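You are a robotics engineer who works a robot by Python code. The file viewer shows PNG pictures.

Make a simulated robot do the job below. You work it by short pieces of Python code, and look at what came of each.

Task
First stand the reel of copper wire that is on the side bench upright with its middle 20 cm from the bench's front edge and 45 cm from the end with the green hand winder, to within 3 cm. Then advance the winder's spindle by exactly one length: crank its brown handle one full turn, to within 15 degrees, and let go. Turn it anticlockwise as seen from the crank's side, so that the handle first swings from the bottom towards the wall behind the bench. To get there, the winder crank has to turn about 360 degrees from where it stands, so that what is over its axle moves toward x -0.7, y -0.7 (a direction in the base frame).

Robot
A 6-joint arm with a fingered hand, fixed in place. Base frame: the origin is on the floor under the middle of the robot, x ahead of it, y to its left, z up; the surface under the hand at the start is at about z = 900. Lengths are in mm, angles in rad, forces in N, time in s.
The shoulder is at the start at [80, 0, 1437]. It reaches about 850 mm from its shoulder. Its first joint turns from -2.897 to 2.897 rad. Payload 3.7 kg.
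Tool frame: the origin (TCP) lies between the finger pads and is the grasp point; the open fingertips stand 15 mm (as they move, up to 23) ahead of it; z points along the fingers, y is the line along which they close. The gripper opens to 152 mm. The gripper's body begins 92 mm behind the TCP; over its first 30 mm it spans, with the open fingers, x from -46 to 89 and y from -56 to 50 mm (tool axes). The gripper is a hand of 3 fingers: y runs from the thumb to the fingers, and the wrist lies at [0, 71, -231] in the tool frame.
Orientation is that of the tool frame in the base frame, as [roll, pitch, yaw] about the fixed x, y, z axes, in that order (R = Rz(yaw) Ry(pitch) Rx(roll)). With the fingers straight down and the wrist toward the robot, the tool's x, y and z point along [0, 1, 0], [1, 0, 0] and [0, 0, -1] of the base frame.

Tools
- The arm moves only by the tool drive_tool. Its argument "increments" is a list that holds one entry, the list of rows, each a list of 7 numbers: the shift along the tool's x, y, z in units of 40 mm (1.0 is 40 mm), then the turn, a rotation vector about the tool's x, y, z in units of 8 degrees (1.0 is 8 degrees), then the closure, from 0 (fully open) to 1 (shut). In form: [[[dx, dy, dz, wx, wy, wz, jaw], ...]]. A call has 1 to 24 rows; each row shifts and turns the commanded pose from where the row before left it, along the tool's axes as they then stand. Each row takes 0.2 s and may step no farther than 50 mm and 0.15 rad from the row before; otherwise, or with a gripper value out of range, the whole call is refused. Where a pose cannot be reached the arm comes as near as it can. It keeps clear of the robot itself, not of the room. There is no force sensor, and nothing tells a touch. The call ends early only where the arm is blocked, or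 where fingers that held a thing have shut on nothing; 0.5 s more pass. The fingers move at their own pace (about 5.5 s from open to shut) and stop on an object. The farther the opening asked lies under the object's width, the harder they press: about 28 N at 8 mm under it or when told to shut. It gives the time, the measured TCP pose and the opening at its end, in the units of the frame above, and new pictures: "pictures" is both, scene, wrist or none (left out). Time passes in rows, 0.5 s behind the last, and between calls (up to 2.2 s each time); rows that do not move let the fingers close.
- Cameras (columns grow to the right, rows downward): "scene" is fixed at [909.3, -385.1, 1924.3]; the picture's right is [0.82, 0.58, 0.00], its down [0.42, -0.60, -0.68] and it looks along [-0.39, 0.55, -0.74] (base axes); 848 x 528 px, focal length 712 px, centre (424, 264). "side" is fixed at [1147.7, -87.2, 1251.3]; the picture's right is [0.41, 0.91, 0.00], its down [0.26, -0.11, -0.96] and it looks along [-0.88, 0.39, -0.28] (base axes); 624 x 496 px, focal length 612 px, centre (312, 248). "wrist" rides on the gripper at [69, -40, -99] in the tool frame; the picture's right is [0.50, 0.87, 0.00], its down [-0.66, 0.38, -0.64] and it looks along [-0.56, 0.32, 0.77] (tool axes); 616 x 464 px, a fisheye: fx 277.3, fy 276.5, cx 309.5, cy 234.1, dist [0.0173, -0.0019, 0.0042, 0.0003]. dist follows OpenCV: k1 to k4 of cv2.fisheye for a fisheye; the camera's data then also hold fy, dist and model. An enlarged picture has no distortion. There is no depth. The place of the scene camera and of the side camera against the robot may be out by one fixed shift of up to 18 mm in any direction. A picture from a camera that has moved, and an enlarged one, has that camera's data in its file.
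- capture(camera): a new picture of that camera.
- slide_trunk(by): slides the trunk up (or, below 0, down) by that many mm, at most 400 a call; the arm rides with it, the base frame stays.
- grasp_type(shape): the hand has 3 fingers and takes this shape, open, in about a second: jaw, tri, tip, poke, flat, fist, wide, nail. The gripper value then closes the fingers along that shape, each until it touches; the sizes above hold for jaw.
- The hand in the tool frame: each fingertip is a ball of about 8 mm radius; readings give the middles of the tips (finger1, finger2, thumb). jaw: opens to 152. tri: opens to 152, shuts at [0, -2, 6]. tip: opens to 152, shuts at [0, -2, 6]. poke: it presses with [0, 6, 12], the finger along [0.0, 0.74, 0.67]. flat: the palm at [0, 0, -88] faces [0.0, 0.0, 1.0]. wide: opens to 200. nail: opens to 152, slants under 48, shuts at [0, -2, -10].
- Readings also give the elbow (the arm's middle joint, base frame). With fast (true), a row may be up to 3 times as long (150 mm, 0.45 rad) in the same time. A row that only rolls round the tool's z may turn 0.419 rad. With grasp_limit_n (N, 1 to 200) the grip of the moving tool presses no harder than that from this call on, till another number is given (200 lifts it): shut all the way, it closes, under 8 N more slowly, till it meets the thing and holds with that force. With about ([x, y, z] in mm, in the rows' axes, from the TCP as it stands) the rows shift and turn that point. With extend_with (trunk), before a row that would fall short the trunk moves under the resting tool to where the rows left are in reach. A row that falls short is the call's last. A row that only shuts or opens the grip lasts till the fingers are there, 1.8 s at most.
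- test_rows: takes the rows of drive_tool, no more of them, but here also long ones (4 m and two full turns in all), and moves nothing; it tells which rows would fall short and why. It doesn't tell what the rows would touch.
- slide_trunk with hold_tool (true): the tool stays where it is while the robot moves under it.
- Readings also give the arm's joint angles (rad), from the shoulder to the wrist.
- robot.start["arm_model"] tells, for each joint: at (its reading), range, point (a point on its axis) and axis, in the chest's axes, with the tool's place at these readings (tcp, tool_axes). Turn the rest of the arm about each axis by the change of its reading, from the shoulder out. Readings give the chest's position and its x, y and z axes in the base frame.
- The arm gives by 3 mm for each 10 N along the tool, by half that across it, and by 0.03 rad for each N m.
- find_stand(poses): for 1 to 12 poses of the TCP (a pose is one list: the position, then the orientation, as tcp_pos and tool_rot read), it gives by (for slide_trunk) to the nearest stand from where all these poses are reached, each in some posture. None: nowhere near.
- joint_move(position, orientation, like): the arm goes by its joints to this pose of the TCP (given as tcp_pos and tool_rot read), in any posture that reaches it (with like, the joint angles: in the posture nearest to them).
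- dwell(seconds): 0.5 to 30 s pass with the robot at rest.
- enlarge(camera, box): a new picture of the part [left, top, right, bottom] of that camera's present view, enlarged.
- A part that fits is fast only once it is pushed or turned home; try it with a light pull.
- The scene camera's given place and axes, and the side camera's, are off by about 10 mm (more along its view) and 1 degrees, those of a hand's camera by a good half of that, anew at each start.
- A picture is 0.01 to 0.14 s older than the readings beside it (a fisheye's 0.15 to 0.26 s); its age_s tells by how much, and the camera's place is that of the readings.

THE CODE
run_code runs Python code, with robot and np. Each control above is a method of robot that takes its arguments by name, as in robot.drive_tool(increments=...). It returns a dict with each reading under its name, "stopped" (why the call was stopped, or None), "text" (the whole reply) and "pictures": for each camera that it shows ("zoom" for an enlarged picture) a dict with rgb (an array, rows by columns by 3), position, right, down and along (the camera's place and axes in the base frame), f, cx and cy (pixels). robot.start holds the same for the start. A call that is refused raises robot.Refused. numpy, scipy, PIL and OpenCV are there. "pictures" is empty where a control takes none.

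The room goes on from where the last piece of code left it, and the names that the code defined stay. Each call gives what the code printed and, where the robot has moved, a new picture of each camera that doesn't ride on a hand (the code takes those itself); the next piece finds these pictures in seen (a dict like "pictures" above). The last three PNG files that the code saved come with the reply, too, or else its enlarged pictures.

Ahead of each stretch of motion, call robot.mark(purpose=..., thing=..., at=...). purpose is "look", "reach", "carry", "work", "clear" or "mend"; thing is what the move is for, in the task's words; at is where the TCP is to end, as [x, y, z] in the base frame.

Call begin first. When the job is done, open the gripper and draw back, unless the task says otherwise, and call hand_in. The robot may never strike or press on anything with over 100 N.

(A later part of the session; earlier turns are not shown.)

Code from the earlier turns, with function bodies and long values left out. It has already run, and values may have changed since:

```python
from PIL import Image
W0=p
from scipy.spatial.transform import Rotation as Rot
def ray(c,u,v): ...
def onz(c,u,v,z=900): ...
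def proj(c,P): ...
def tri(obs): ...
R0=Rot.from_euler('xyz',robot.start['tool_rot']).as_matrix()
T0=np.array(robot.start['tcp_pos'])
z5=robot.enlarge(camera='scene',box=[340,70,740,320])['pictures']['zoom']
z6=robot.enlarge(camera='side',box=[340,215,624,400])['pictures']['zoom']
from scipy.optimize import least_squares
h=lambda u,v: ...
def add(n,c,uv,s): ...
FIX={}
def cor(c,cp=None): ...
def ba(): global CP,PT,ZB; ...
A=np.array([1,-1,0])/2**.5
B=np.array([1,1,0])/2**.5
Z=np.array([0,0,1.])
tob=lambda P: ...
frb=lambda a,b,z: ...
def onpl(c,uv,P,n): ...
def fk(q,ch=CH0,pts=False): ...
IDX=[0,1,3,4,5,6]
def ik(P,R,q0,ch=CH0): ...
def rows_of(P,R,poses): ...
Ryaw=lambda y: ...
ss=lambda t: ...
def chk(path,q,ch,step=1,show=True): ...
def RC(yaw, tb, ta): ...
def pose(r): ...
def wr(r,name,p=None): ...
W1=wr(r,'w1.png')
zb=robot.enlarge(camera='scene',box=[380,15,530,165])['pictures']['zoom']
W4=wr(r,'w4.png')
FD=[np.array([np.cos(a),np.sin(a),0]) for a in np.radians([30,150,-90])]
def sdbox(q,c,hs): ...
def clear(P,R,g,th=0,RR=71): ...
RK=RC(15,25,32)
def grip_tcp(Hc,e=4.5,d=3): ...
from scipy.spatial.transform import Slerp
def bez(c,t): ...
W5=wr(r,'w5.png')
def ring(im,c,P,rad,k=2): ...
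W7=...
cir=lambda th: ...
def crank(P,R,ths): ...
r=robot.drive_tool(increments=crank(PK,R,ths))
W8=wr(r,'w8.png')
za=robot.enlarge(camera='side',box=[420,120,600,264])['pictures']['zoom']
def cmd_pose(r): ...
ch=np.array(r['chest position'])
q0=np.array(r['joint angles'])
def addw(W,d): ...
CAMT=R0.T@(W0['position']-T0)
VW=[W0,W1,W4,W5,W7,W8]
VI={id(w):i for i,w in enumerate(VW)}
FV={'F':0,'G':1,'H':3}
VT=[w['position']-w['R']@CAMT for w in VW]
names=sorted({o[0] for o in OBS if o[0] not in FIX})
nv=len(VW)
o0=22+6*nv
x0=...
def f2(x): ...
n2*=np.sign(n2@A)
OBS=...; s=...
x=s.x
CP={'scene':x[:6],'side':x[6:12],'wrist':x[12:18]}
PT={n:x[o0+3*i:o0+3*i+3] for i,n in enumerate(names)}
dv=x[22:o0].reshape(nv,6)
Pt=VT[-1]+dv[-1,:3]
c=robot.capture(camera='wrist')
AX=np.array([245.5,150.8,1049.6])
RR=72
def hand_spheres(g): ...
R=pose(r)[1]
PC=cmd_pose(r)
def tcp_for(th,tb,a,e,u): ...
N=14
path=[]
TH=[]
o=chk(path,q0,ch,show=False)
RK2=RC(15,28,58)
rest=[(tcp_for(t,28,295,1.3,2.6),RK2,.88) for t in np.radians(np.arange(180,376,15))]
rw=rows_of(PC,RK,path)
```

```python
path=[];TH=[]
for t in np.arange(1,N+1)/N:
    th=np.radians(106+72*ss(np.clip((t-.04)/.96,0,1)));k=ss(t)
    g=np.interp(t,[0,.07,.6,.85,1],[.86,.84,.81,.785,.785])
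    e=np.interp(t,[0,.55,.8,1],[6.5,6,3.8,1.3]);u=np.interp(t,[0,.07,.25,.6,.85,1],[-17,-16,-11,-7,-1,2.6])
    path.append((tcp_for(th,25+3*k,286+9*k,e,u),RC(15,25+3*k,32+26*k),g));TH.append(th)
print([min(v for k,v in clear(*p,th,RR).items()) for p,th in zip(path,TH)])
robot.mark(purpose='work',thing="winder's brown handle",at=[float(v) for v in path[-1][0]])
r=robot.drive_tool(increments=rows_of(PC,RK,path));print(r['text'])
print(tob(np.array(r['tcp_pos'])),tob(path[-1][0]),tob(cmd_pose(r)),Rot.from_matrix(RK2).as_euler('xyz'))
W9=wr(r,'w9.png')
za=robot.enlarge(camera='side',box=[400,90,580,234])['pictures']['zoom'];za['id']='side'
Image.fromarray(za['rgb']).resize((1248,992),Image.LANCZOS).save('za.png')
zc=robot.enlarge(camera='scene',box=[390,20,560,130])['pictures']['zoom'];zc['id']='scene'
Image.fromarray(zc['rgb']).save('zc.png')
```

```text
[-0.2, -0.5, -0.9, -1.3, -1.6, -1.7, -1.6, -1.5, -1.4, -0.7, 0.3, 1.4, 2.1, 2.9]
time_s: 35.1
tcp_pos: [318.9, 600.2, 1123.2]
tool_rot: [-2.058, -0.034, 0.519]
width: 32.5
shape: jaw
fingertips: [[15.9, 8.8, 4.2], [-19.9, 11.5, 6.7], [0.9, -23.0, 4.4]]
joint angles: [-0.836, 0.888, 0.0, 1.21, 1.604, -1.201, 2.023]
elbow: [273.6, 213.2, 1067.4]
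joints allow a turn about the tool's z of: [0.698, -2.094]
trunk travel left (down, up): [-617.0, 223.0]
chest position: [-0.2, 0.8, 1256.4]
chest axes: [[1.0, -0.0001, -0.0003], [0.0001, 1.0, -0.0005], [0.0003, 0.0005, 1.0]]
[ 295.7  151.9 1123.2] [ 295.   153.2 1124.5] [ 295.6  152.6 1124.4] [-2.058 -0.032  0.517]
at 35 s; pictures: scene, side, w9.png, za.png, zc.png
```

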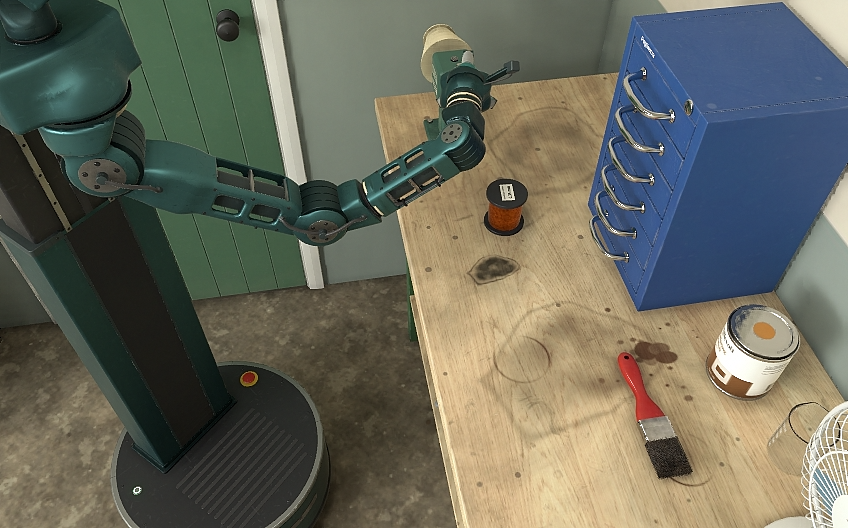

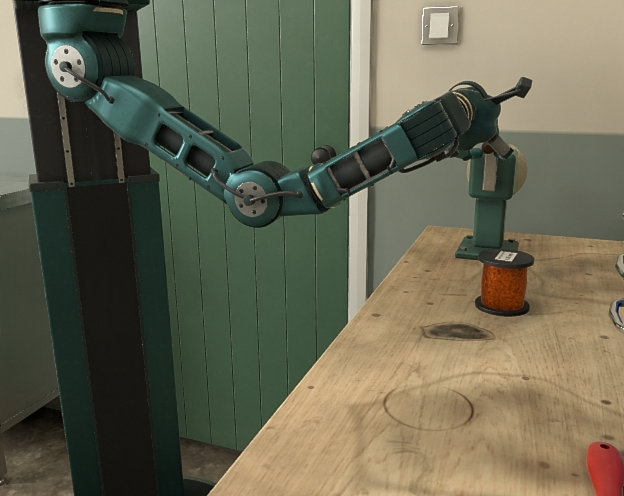

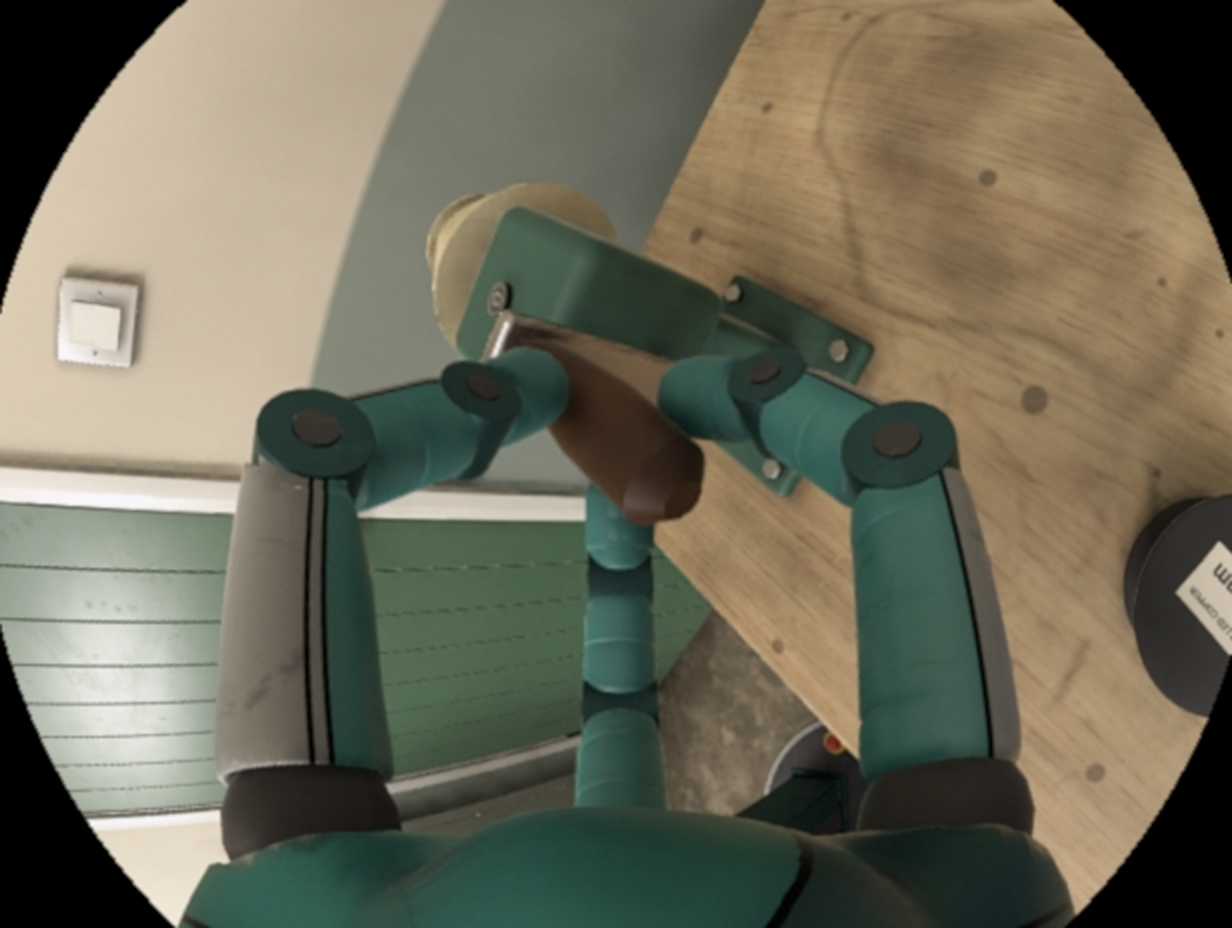

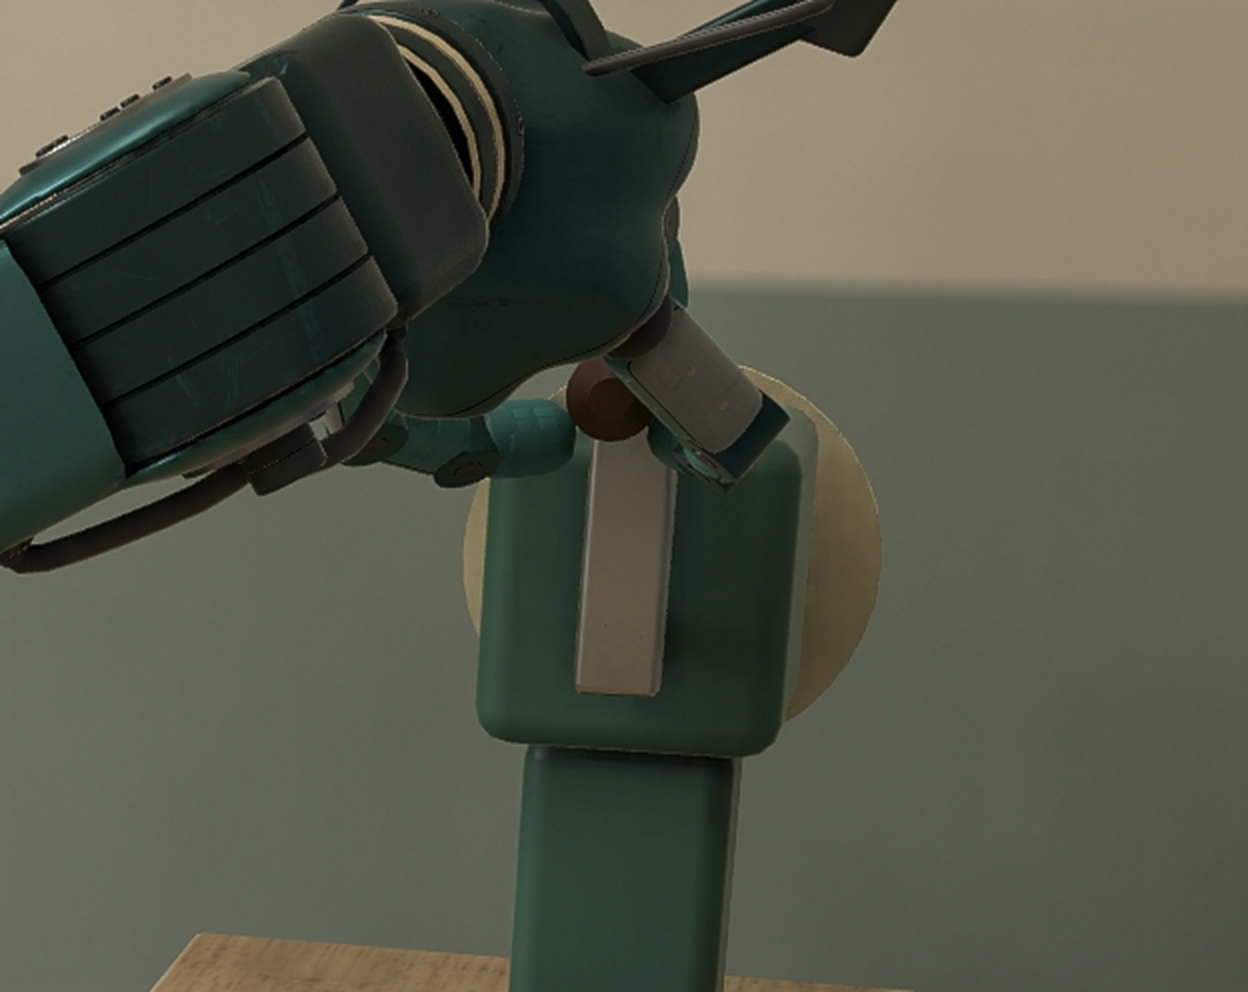

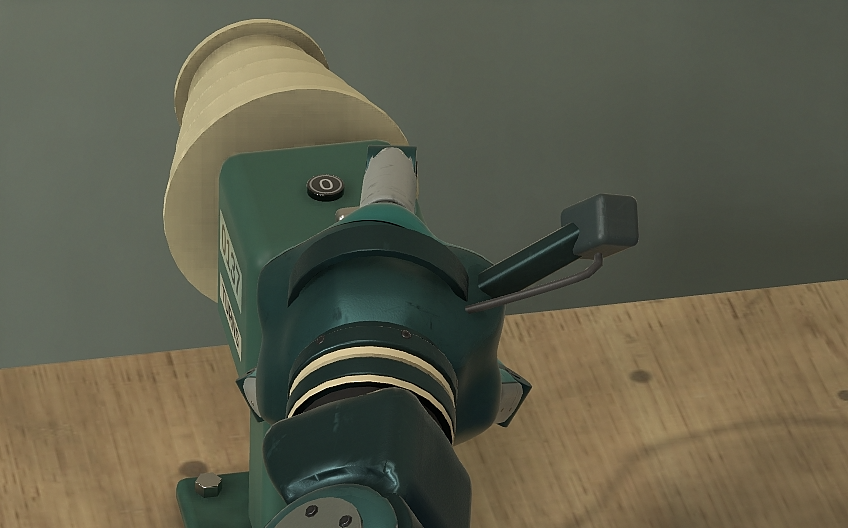

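```python
Hn=tob(onpl(za,h(608,399),PT['Htip'],A));print('handle now',Hn,np.degrees(np.arctan2(Hn[1]-AX[1],AX[2]-Hn[2])),(Hn[2]+977.4)/2,(Hn[2]-977.4)/2)
PC=path[-1][0]
degs=178+np.cumsum([0,0,1,3,6,9,11,12,12,12,12,10,7,3])
path=[(tcp_for(np.radians(d),28,295,1.3,2.6),RK2,.875) for d in degs];print(degs)
robot.mark(purpose='work',thing="winder's brown handle",at=[float(v) for v in tcp_for(0,28,295,1.3,2.6)])
r=robot.drive_tool(increments=rows_of(PC,RK2,path));print(r['text'])
print(tob(np.array(r['tcp_pos'])),tob(path[-1][0]),tob(cmd_pose(r)))
W10=wr(r,'w10.png')
za=robot.enlarge(camera='side',box=[380,110,560,254])['pictures']['zoom'];za['id']='side'
Image.fromarray(za['rgb']).resize((1248,992),Image.LANCZOS).save('za.png')
zc=robot.enlarge(camera='scene',box=[380,40,550,150])['pictures']['zoom'];zc['id']='scene'
Image.fromarray(zc['rgb']).save('zc.png')
```

```text
handle now [ 316.5  150.4 1120.9] -179.67856842395196 1049.15 71.75000000000006
[178 178 179 182 188 197 208 220 232 244 256 266 273 276]
time_s: 38.8
tcp_pos: [267.8, 547.2, 1049.4]
tool_rot: [-2.05, -0.04, 0.528]
width: 23.4
shape: jaw
fingertips: [[16.5, 10.3, 5.3], [-14.7, 7.9, 6.2], [-0.2, -17.8, 4.5]]
joint angles: [-0.841, 0.576, 0.0, 1.527, 1.611, -1.201, 2.023]
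elbow: [225.3, 161.6, 987.2]
joints allow a turn about the tool's z of: [0.698, -1.222]
trunk travel left (down, up): [-617.0, 223.0]
chest position: [0.4, -0.5, 1257.8]
chest axes: [[1.0, -0.0001, 0.0001], [0.0001, 1.0, 0.0001], [-0.0001, -0.0001, 1.0]]
[ 297.    78.3 1049.4] [ 295.    79.1 1045. ] [ 296.1   78.9 1045.2]
at 39 s; pictures: scene, side, w10.png, za.png, zc.png
```

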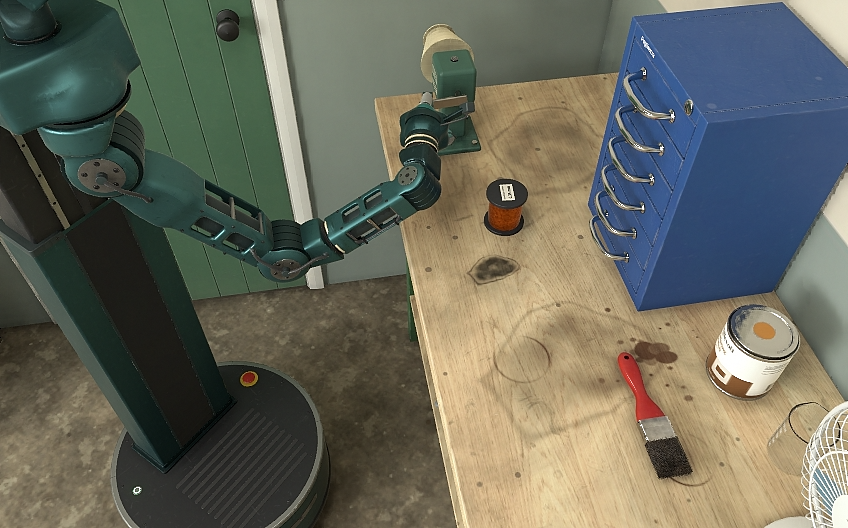

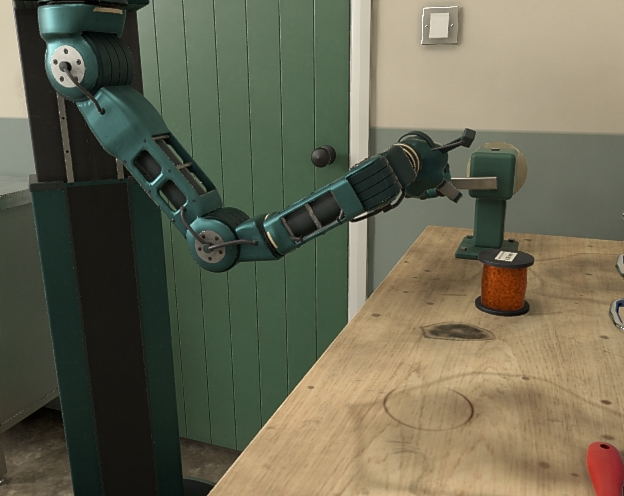

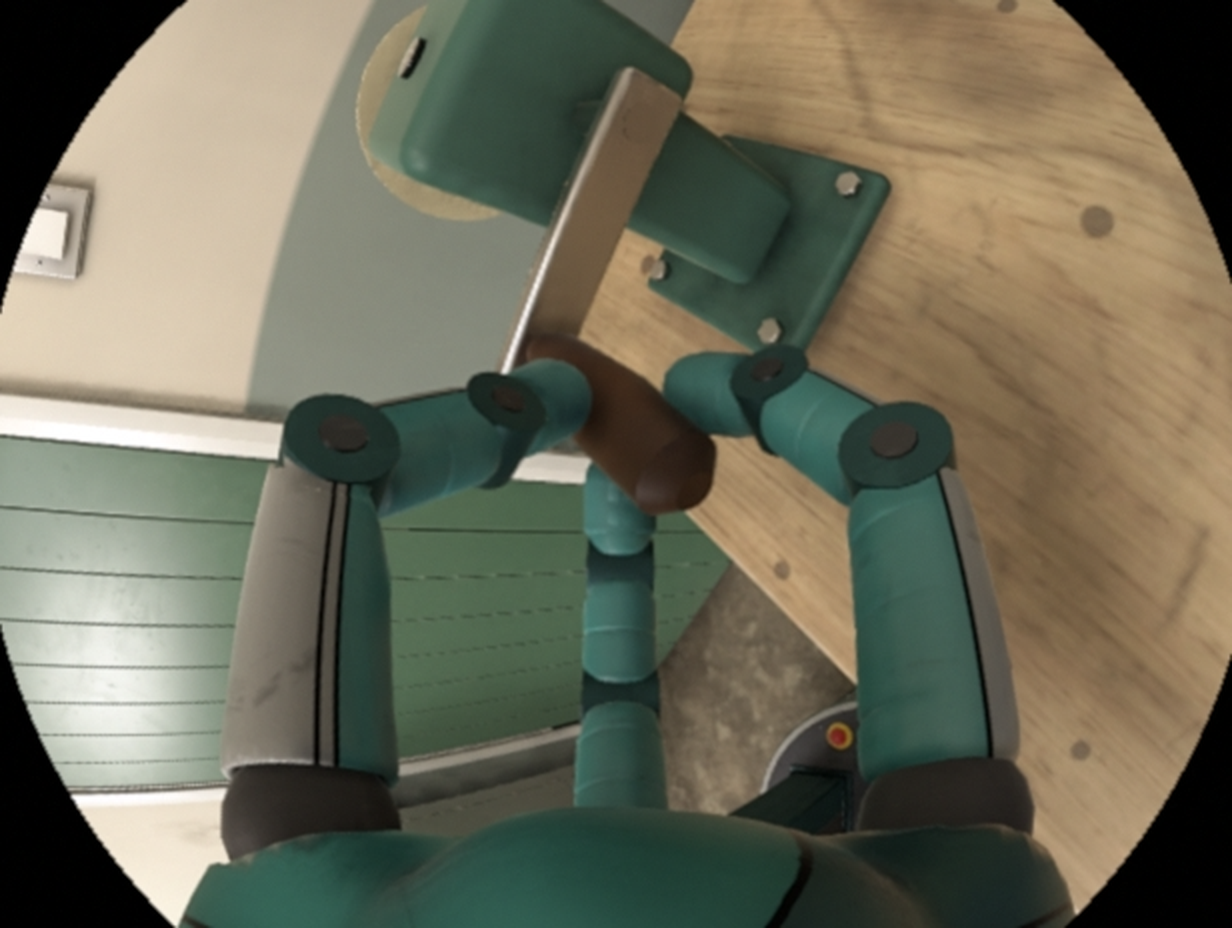

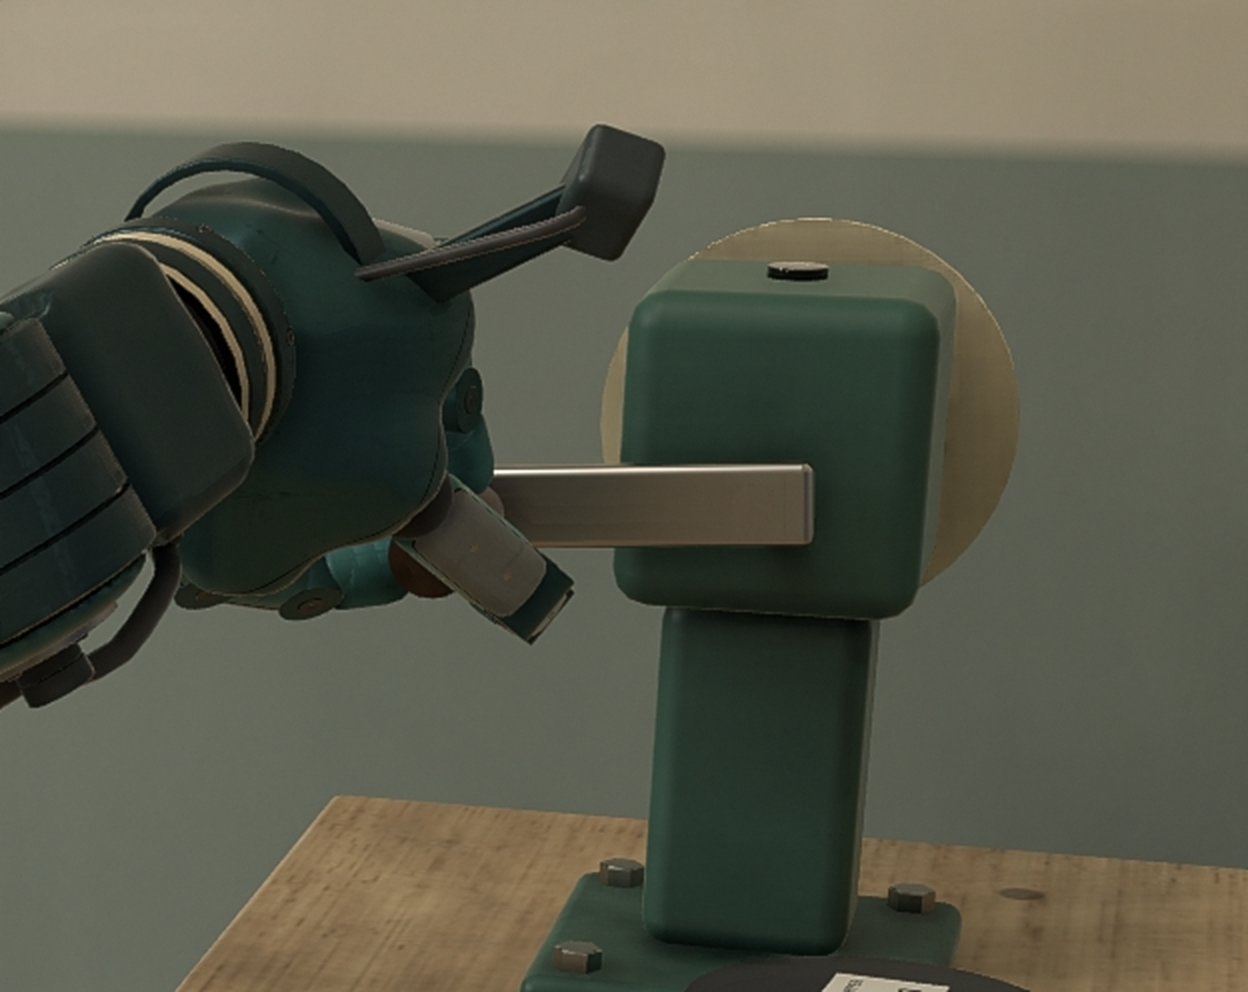

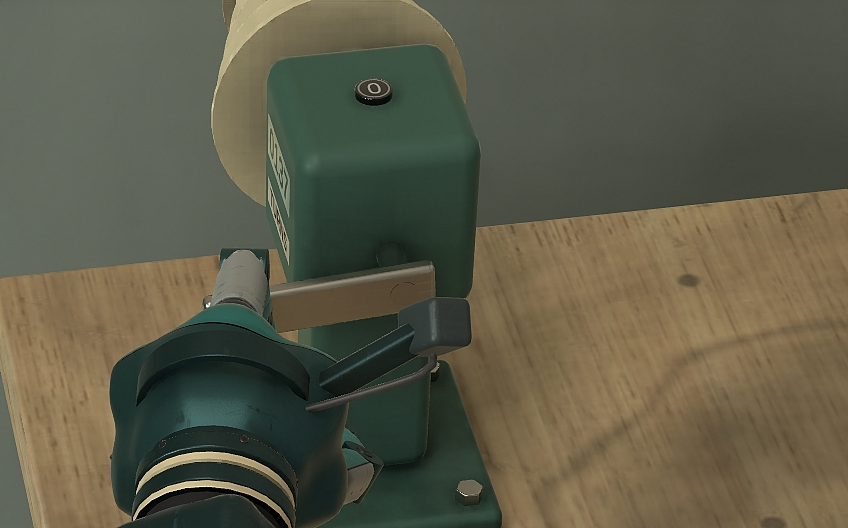

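```python
PC=path[-1][0]
degs=276+np.cumsum([3,7,10,12,12,12,11,9,5.5,3,1])
path=[(tcp_for(np.radians(d),28,295,1.3,2.6),RK2,.875) for d in degs];print(degs)
o=chk(path,r['joint angles'],ch,step=2)
r=robot.drive_tool(increments=rows_of(PC,RK2,path));print(r['text'])
print(tob(np.array(r['tcp_pos'])),tob(path[-1][0]))
W11=wr(r,'w11.png')
za=robot.enlarge(camera='side',box=[380,160,580,320])['pictures']['zoom'];za['id']='side'
Image.fromarray(za['rgb']).resize((1248,992),Image.LANCZOS).save('za.png')
print('start tip would be at',2*proj(cor(za),PT['Htip'])+.5,2*proj(cor(W11),PT['Htip'])+.5)
zc=robot.enlarge(camera='scene',box=[390,40,570,245])['pictures']['zoom'];zc['id']='scene'
Image.fromarray(zc['rgb']).save('zc.png')
```

```text
[279.  286.  296.  308.  320.  332.  343.  352.  357.5 360.5 361.5]
[ 295.    81.5 1032.7] [-0.84  0.56  1.5   1.61 -1.19  1.98] 0.0 wrist [ 523.    17.4 1078.1] elbow [ 537.6 -229.9  986.4]
[ 295.    94.  1008.2] [-0.84  0.58  1.37  1.66 -1.2   1.87] 0.0 wrist [ 523.    29.8 1053.6] elbow [ 537.8 -225.9  989.5]
[295.  116.9 988.9] [-0.84  0.64  1.18  1.71 -1.22  1.73] 0.0 wrist [ 523.    52.8 1034.4] elbow [ 537.4 -209.2 1003.9]
[295.  140.7 981.2] [-0.84  0.73  0.98  1.75 -1.24  1.61] 0.0 wrist [ 523.    76.5 1026.7] elbow [ 536.8 -187.2 1026. ]
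[295.  151.4 980.5] [-0.84  0.78  0.88  1.76 -1.25  1.56] 0.0 wrist [ 523.    87.2 1026. ] elbow [ 536.5 -176.2 1038.6]
time_s: 41.2
tcp_pos: [316.5, 597.0, 982.1]
tool_rot: [-2.061, -0.03, 0.524]
width: 18.1
shape: jaw
fingertips: [[14.7, 8.9, 5.8], [-15.9, 9.0, 6.4], [-0.1, -18.5, 6.1]]
joint angles: [-0.834, 0.771, 0.0, 0.899, 1.758, -1.253, 1.578]
elbow: [257.3, 196.1, 1036.9]
joints allow a turn about the tool's z of: [0.873, -0.524]
trunk travel left (down, up): [-617.0, 223.0]
chest position: [0.5, -0.1, 1257.8]
chest axes: [[1.0, 0.0001, 0.0], [-0.0001, 1.0, -0.0002], [0.0, 0.0002, 1.0]]
stopped in row 10: the held thing left the tool; the commanded pose is now the measured one
[296.2 147.9 982.1] [295.  152.6 980.5]
start tip would be at [634.614 449.11 ] [697.922 483.576]
at 41 s; pictures: scene, side, w11.png, za.png, zc.png
```

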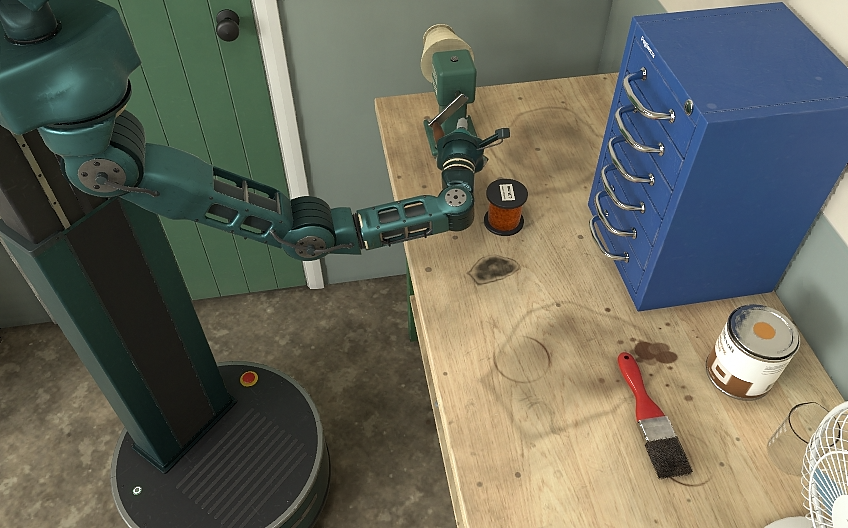

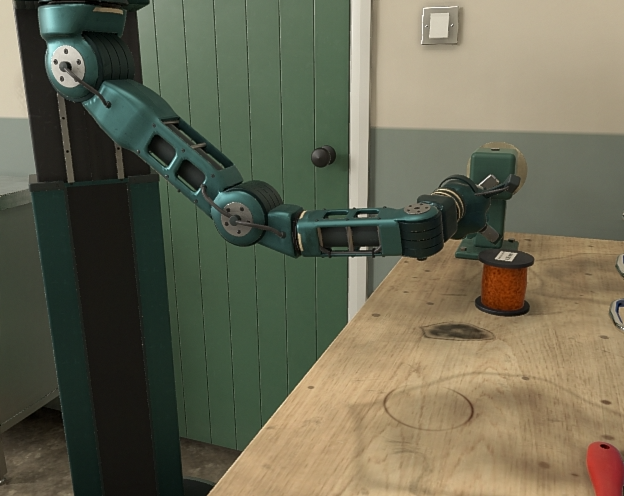

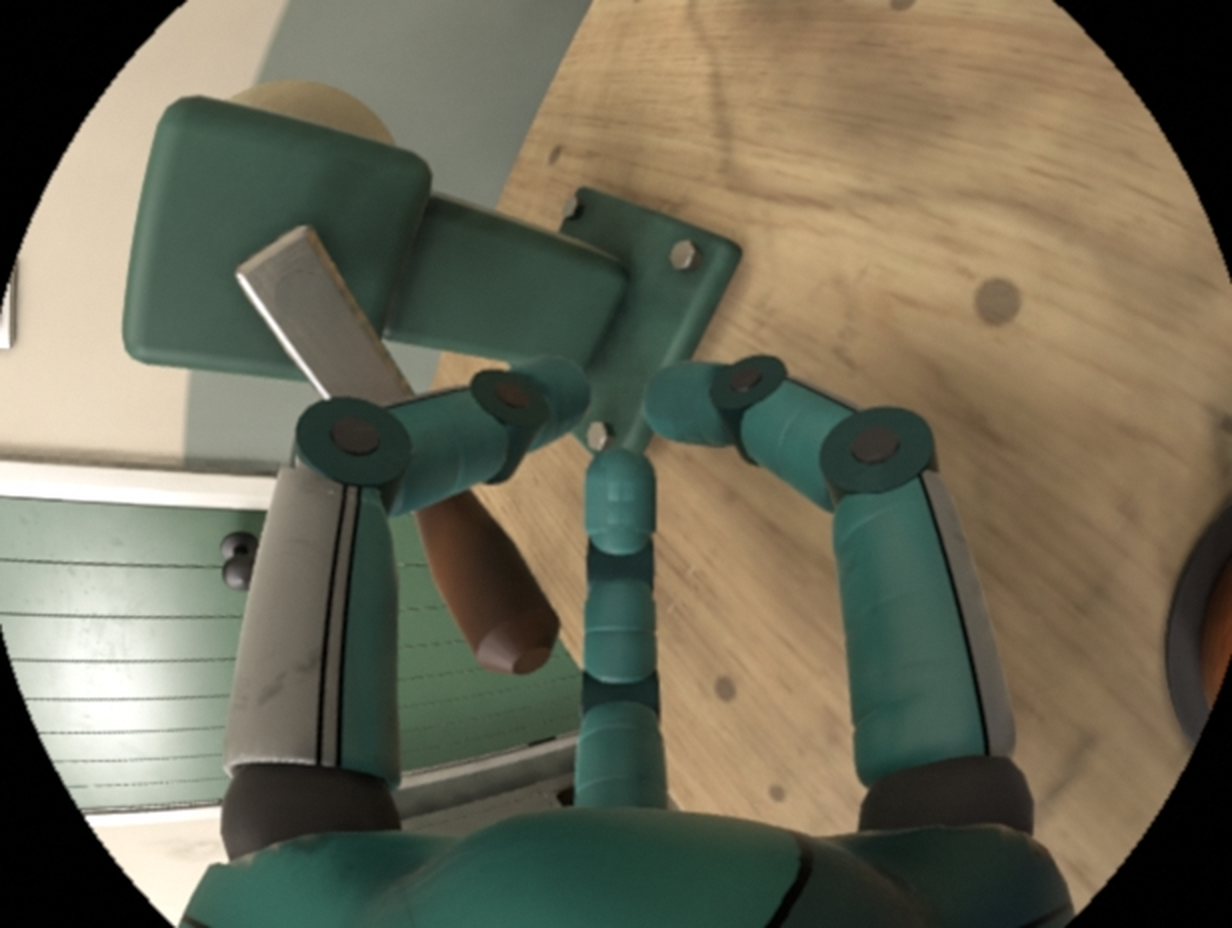

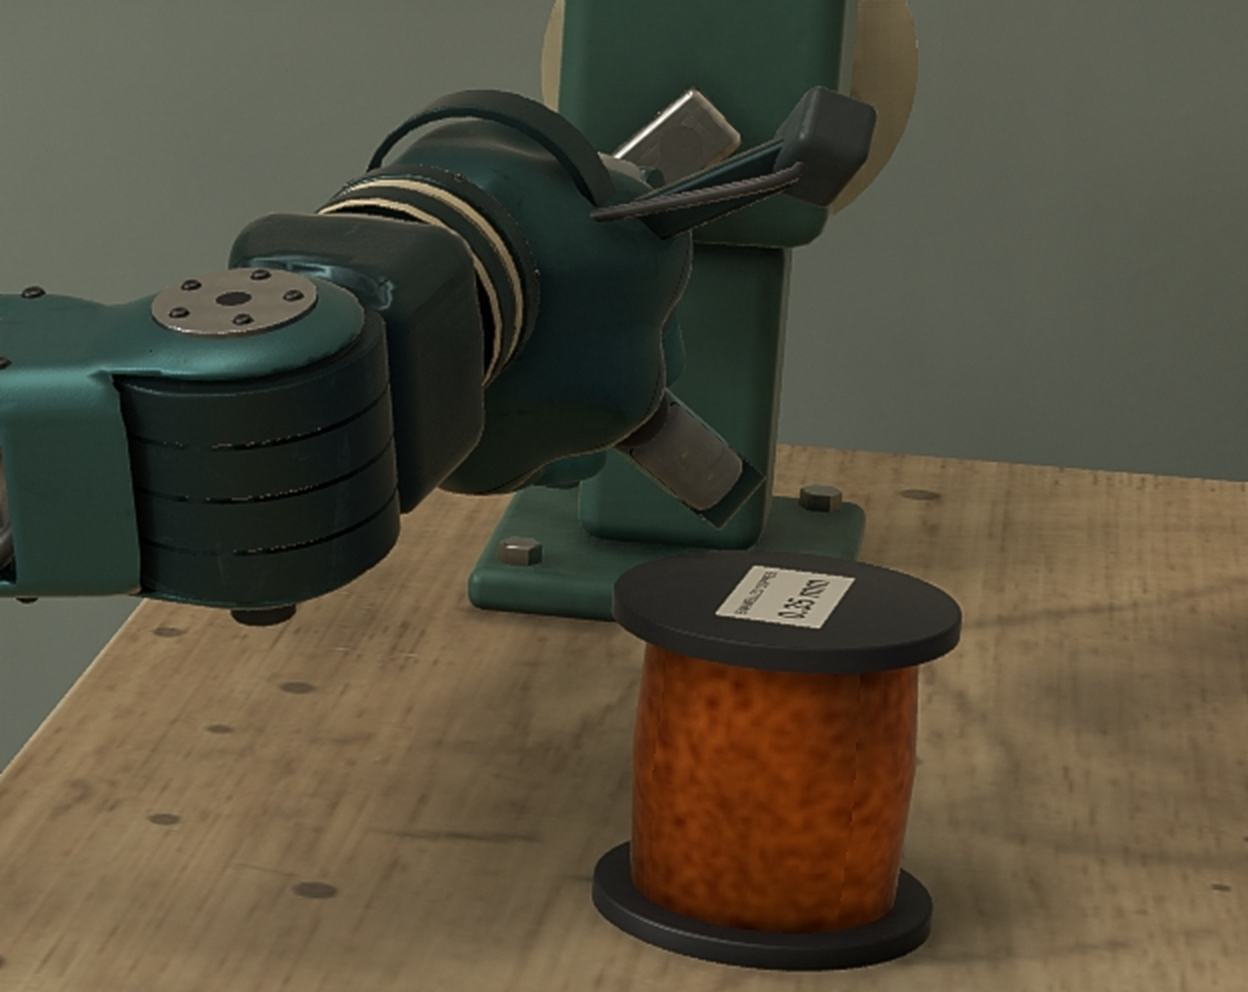

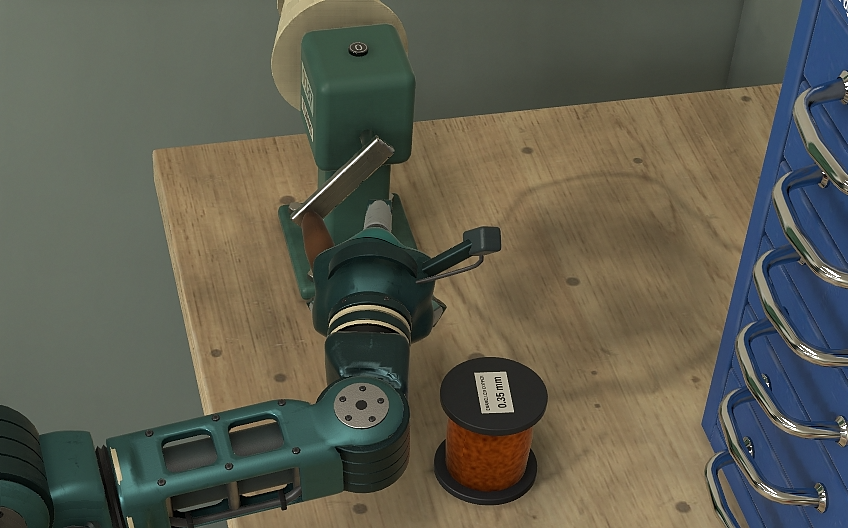

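```python
ts=np.radians(np.arange(290,340,.25))
for c,uv,f in((W11,h(531,659),lambda t:frb(316.5,AX[1],AX[2])+cir(t)),):
    er=[np.linalg.norm(proj(cor(c),f(t))-uv) for t in ts];print(np.degrees(ts[np.argmin(er)]),min(er))
e1,e2=[tob(onpl(zc,uv,frb(245,0,0),A)) for uv in((378,139),(292,217))];print(360+np.degrees(np.arctan2(e2[1]-e1[1],e1[2]-e2[2])))
AX=np.array([245.5,150.6,1049.3]);THN=np.radians(313.5)
P,R=pose(r);PC=cmd_pose(r);print(tob(P),tob(PC),clear(PC,R,.875,THN,RR))
RK3=RC(-10,26,57)
def seat(th,Rr): return frb(291.5,AX[1],AX[2])+cir(th)-Rr[:,2]*5
sl=Slerp([0,1],Rot.from_matrix([R,RK3]));G3=seat(THN,RK3)
for dip in(0,8,16):
    N=12;path=[]
    for t in np.arange(1,N+1)/N:
        k=ss(t);path.append((bez([PC,(PC+G3)/2+dip*(-Z*.92-B*.38)*2,G3],k),sl(k).as_matrix(),np.interp(t,[0,.08,.75,1],[.875,.68,.68,.72])))
    print(dip,[ (lambda d:(d['plate'],d['h1'],d['h2']))(clear(p,rr,max(g,.875-(i)*.036),THN,RR)) for i,(p,rr,g) in enumerate(path)])
print(clear(G3,RK3,.835,THN,RR))
rest=[(seat(t,RK3),RK3,.835) for t in np.radians([313.5,330,345,362,368])]
o=chk(rest,r['joint angles'],ch)
for p,t in zip(rest,np.radians([313.5,330,345,362,368])):print(clear(*p,t,RR))
for d in FD:
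    v=-RK3@d;print('push dir',np.degrees(np.arctan2(v[2],v@B)))
```

```text
315.25 1.255856749585323
314.3987170420486
[296.2 147.9 982.1] [297.3 148.3 981.1] {'plate': 41.6, 'head': 52.4, 'reel': 26.5, 'h0': 51.3, 'h1': 6.7, 'h2': 30.1}
0 [(41.0, 5.7, 29.5), (37.8, 3.1, 28.3), (34.3, 0.2, 26.3), (31.0, -2.2, 23.9), (28.4, -2.5, 21.5), (26.9, -1.3, 19.6), (26.8, -0.5, 17.3), (27.3, 1.3, 14.9), (27.7, 4.7, 13.0), (28.4, 7.1, 10.9), (29.0, 8.6, 9.3), (29.4, 8.5, 8.1)]
8 [(41.2, 6.1, 29.1), (38.3, 4.7, 27.1), (35.1, 3.9, 24.0), (32.0, 3.8, 20.4), (29.2, 4.9, 17.0), (27.2, 6.6, 14.2), (26.8, 6.7, 11.6), (27.3, 6.6, 9.7), (27.7, 7.6, 9.2), (28.4, 8.4, 8.8), (29.0, 8.9, 8.7), (29.4, 8.5, 8.1)]
16 [(41.3, 6.5, 28.7), (38.8, 6.4, 25.8), (36.0, 7.7, 21.6), (33.1, 9.9, 17.0), (30.2, 12.3, 12.7), (27.8, 14.5, 9.4), (26.9, 14.1, 6.7), (27.3, 12.1, 4.9), (27.7, 10.9, 5.5), (28.4, 9.7, 6.8), (29.0, 9.2, 8.1), (29.4, 8.5, 8.1)]
{'plate': 32.1, 'head': 52.1, 'reel': 59.7, 'h0': -3.3, 'h1': 0.0, 'h2': -0.4}
[ 295.7   97.2 1002.2] [-0.87  0.51  1.52  1.4  -0.94  2.42] 0.0 wrist [ 511.2    5.  1059.1] elbow [ 533.  -244.6  975.8]
[295.7 113.4 989.4] [-0.87  0.55  1.4   1.46 -0.93  2.32] 0.0 wrist [ 511.2   21.2 1046.3] elbow [ 532.7 -234.3  983.3]
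[295.7 130.8 982.2] [-0.87  0.6   1.28  1.51 -0.93  2.23] 0.0 wrist [ 511.2   38.6 1039.1] elbow [ 532.3 -220.8  994.1]
[295.7 151.9 979.8] [-0.86  0.67  1.13  1.57 -0.93  2.14] 0.0 wrist [ 511.2   59.8 1036.7] elbow [ 531.6 -202.3 1010.8]
[295.7 159.4 980.4] [-0.86  0.7   1.08  1.58 -0.93  2.11] 0.0 wrist [ 511.2   67.3 1037.4] elbow [ 531.3 -195.3 1017.7]
{'plate': 32.1, 'head': 52.1, 'reel': 59.7, 'h0': -3.3, 'h1': 0.0, 'h2': -0.4}
{'plate': 32.1, 'head': 52.1, 'reel': 44.9, 'h0': -3.3, 'h1': 0.0, 'h2': -0.4}
{'plate': 32.1, 'head': 52.4, 'reel': 36.9, 'h0': -3.3, 'h1': 0.0, 'h2': -0.4}
{'plate': 32.1, 'head': 52.7, 'reel': 23.6, 'h0': -3.3, 'h1': 0.0, 'h2': -0.4}
{'plate': 32.1, 'head': 52.6, 'reel': 19.8, 'h0': -3.3, 'h1': 0.0, 'h2': -0.4}
push dir 121.9554559634797
push dir 4.640600016161879
push dir -123.57669283895164
at 41 s; pictures: scene, side
```

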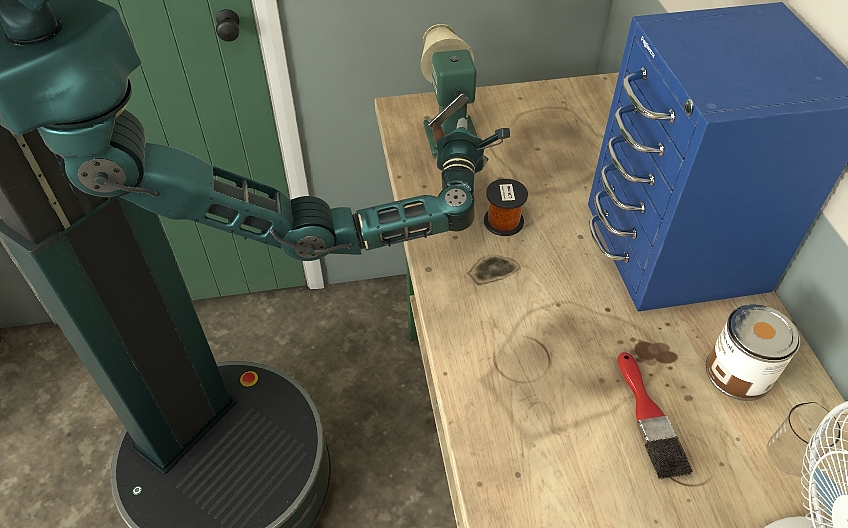

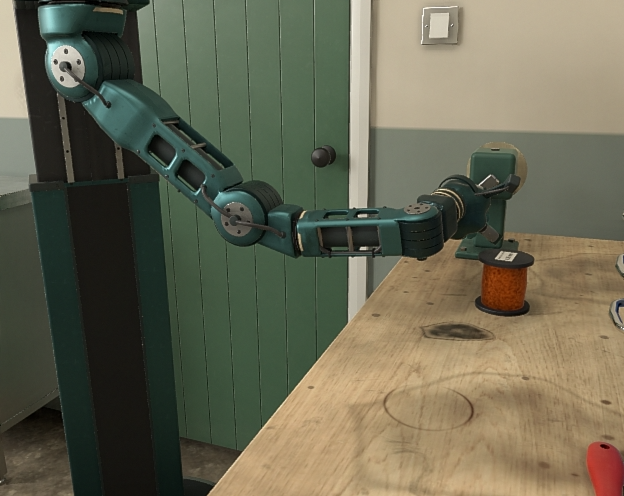

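```python
THN=np.radians(315)
def seat(th,Rr): return frb(291.5,AX[1]+.8,AX[2]-1.3)+cir(th)-Rr[:,2]*5
G3=seat(THN,RK3);N=12;path=[]
for t in np.arange(1,N+1)/N:
    k=ss(t);path.append((bez([PC,(PC+G3)/2+13*(-Z*.92-B*.38)*2,G3],k),sl(k).as_matrix(),np.interp(t,[0,.08,.75,1],[.875,.68,.68,.76])))
print([clear(*p,THN,RR)['reel'] for p in path],clear(G3,RK3,.83,THN,RR))
path+=[(G3,RK3,.825)]
rw=rows_of(PC,R,path);t=robot.test_rows(increments=rows_of(PC,R,path+[(seat(x,RK3),RK3,.83) for x in np.radians([330,345,364])]))['text'];print(t)
if t.startswith('every'):
    robot.mark(purpose='mend',thing="winder's brown handle",at=[float(v) for v in G3])
    r=robot.drive_tool(increments=rw);print(r['text']);print(tob(np.array(r['tcp_pos'])),tob(G3),tob(cmd_pose(r)))
    W12=wr(r,'w12.png')
    za=robot.enlarge(camera='side',box=[380,160,580,320])['pictures']['zoom'];za['id']='side'
    Image.fromarray(za['rgb']).resize((1248,992),Image.LANCZOS).save('za.png')
```

```text
[26.6, 27.2, 29.0, 32.5, 37.5, 43.6, 50.3, 51.0, 52.5, 54.5, 56.1, 56.7] {'plate': 32.0, 'head': 52.0, 'reel': 56.7, 'h0': -1.5, 'h1': -0.3, 'h2': -0.6}
every row is in reach
fingertips at the last pose, as now bent (base frame): [[330.0, 606.0, 963.0], [303.0, 598.0, 974.0], [321.0, 618.0, 990.0]]
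time_s: 44.8
tcp_pos: [281.4, 564.1, 998.7]
tool_rot: [-2.125, 0.377, 0.284]
width: 27.7
shape: jaw
fingertips: [[15.9, 9.1, 4.7], [-14.8, 9.6, 3.9], [-0.1, -20.0, 5.7]]
joint angles: [-0.874, 0.515, 0.0, 1.497, 1.407, -0.932, 2.4]
elbow: [204.7, 153.8, 975.9]
joints allow a turn about the tool's z of: [0.349, -1.745]
trunk travel left (down, up): [-617.0, 223.0]
chest position: [-0.5, 0.2, 1256.5]
chest axes: [[1.0, 0.0, -0.0001], [0.0, 1.0, -0.0004], [0.0001, 0.0004, 1.0]]
[294.7  99.9 998.7] [295.7  99.3 999.5] [295.3  99.  999.8]
at 45 s; pictures: scene, side, w12.png, za.png
```

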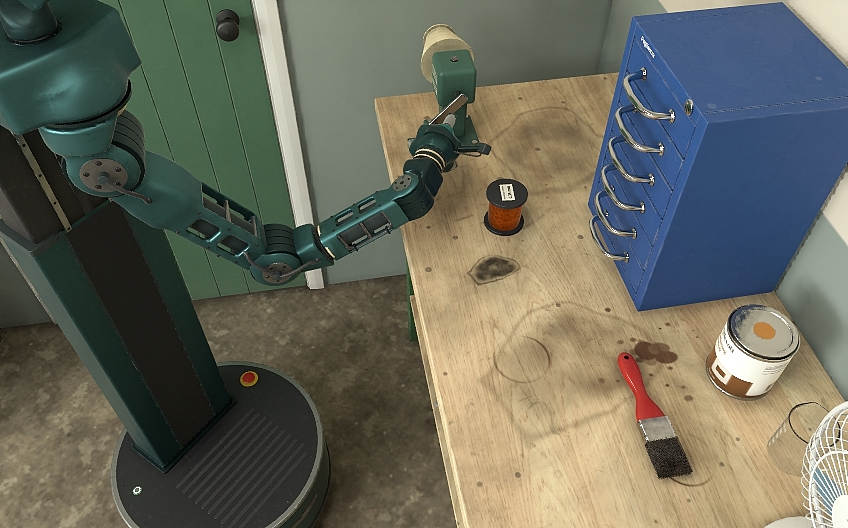

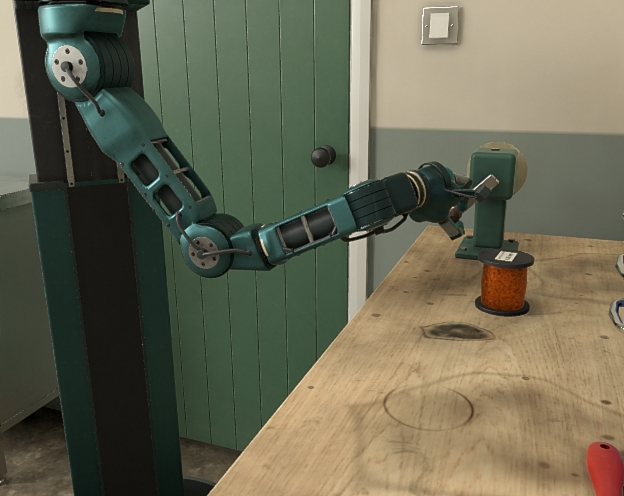

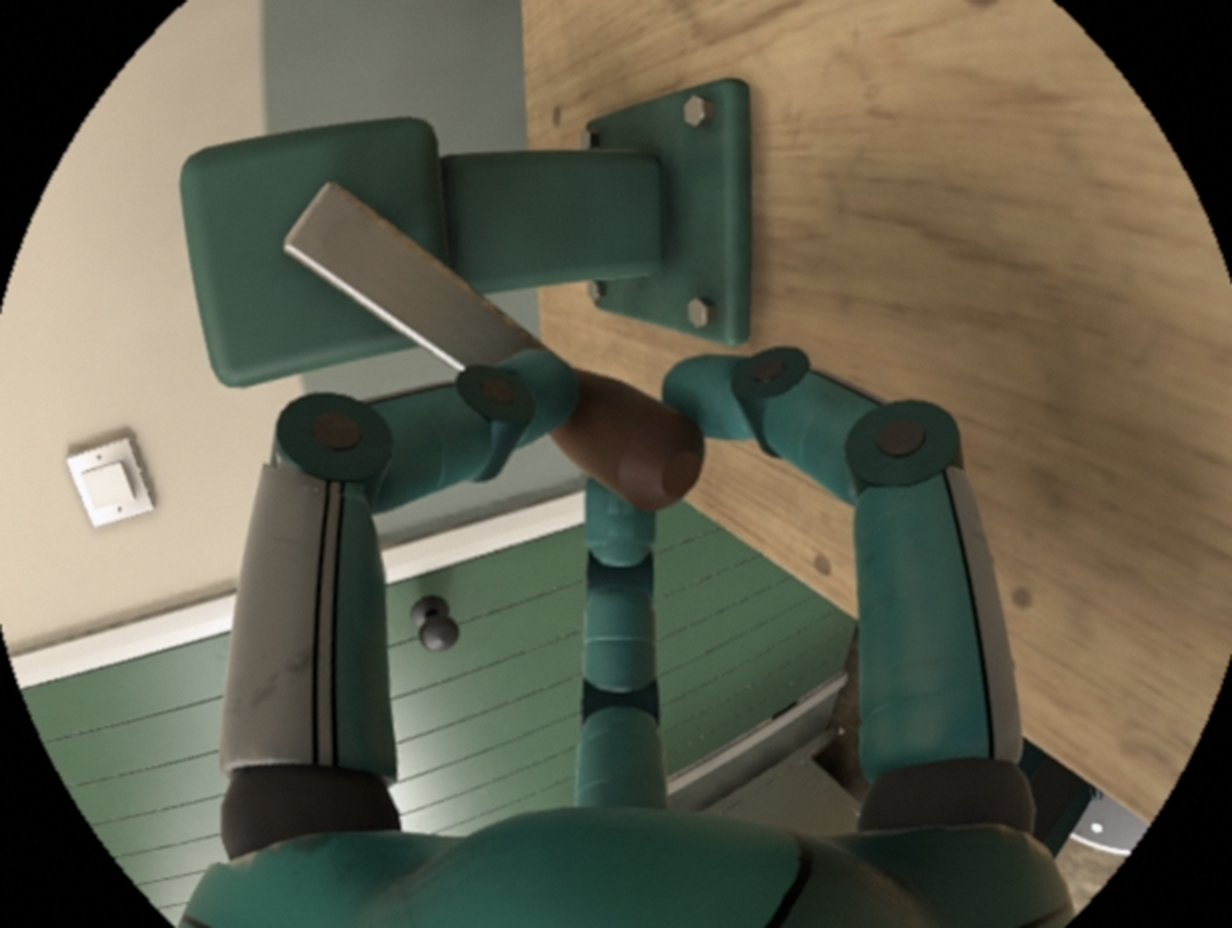

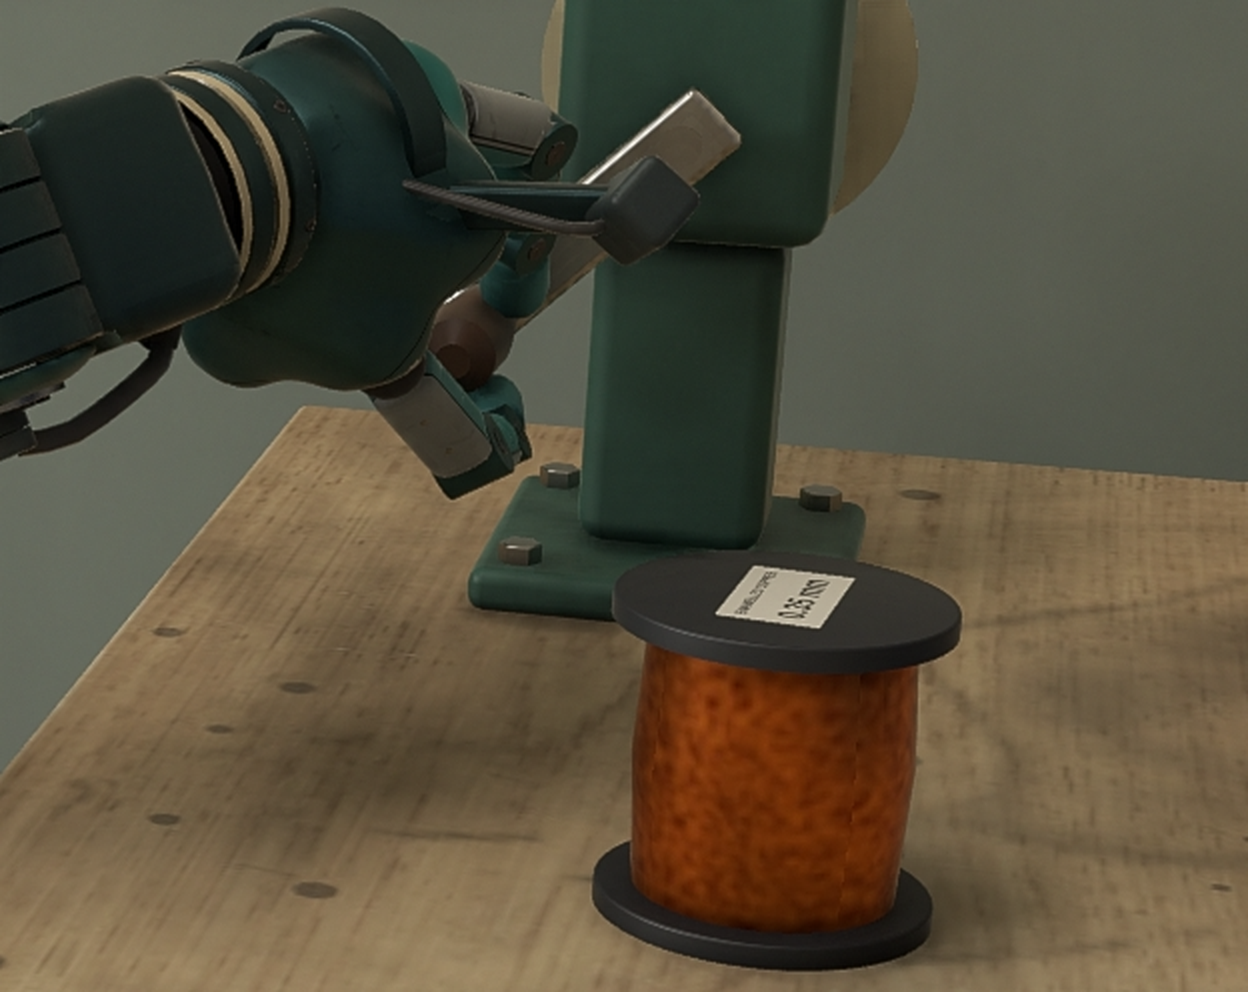

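```python
N=11;path=[]
for t in np.arange(1,N+1)/N:
    th=np.radians(315+46.5*ss(t));path.append((seat(th,RK3)-cir(th)/RR*1.5*min(1,t*4)*(1-.6*t),RK3,.825))
print(clear(*path[-1],th,RR))
robot.mark(purpose='work',thing="winder's brown handle",at=[float(v) for v in path[-1][0]])
r=robot.drive_tool(increments=rows_of(G3,RK3,path));print(r['text']);print(tob(np.array(r['tcp_pos'])),tob(path[-1][0]))
W13=wr(r,'w13.png')
za=robot.enlarge(camera='side',box=[380,160,580,320])['pictures']['zoom'];za['id']='side'
Image.fromarray(za['rgb']).resize((1248,992),Image.LANCZOS).save('za.png')
print('start tip would be at',2*proj(cor(za),PT['Htip'])+.5,2*proj(cor(W13),PT['Htip'])+.5)
```

```text
{'plate': 31.9, 'head': 52.4, 'reel': 23.0, 'h0': -1.6, 'h1': 0.0, 'h2': 0.2}
time_s: 47.5
tcp_pos: [317.3, 599.9, 978.1]
tool_rot: [-2.124, 0.375, 0.285]
width: 27.0
shape: jaw
fingertips: [[16.4, 10.4, 5.0], [-19.5, 10.8, 5.7], [-0.1, -20.0, 5.7]]
joint angles: [-0.866, 0.667, 0.0, 1.134, 1.566, -0.923, 2.14]
elbow: [236.0, 180.6, 1009.7]
joints allow a turn about the tool's z of: [0.524, -0.873]
trunk travel left (down, up): [-617.0, 223.0]
chest position: [-0.7, -0.1, 1256.5]
chest axes: [[1.0, 0.0, 0.0001], [0.0, 1.0, -0.0001], [-0.0001, 0.0001, 1.0]]
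[294.7 150.6 978.1] [295.7 152.1 979.1]
start tip would be at [634.614 449.11 ] [681.68  473.486]
at 48 s; pictures: scene, side, w13.png, za.png
```

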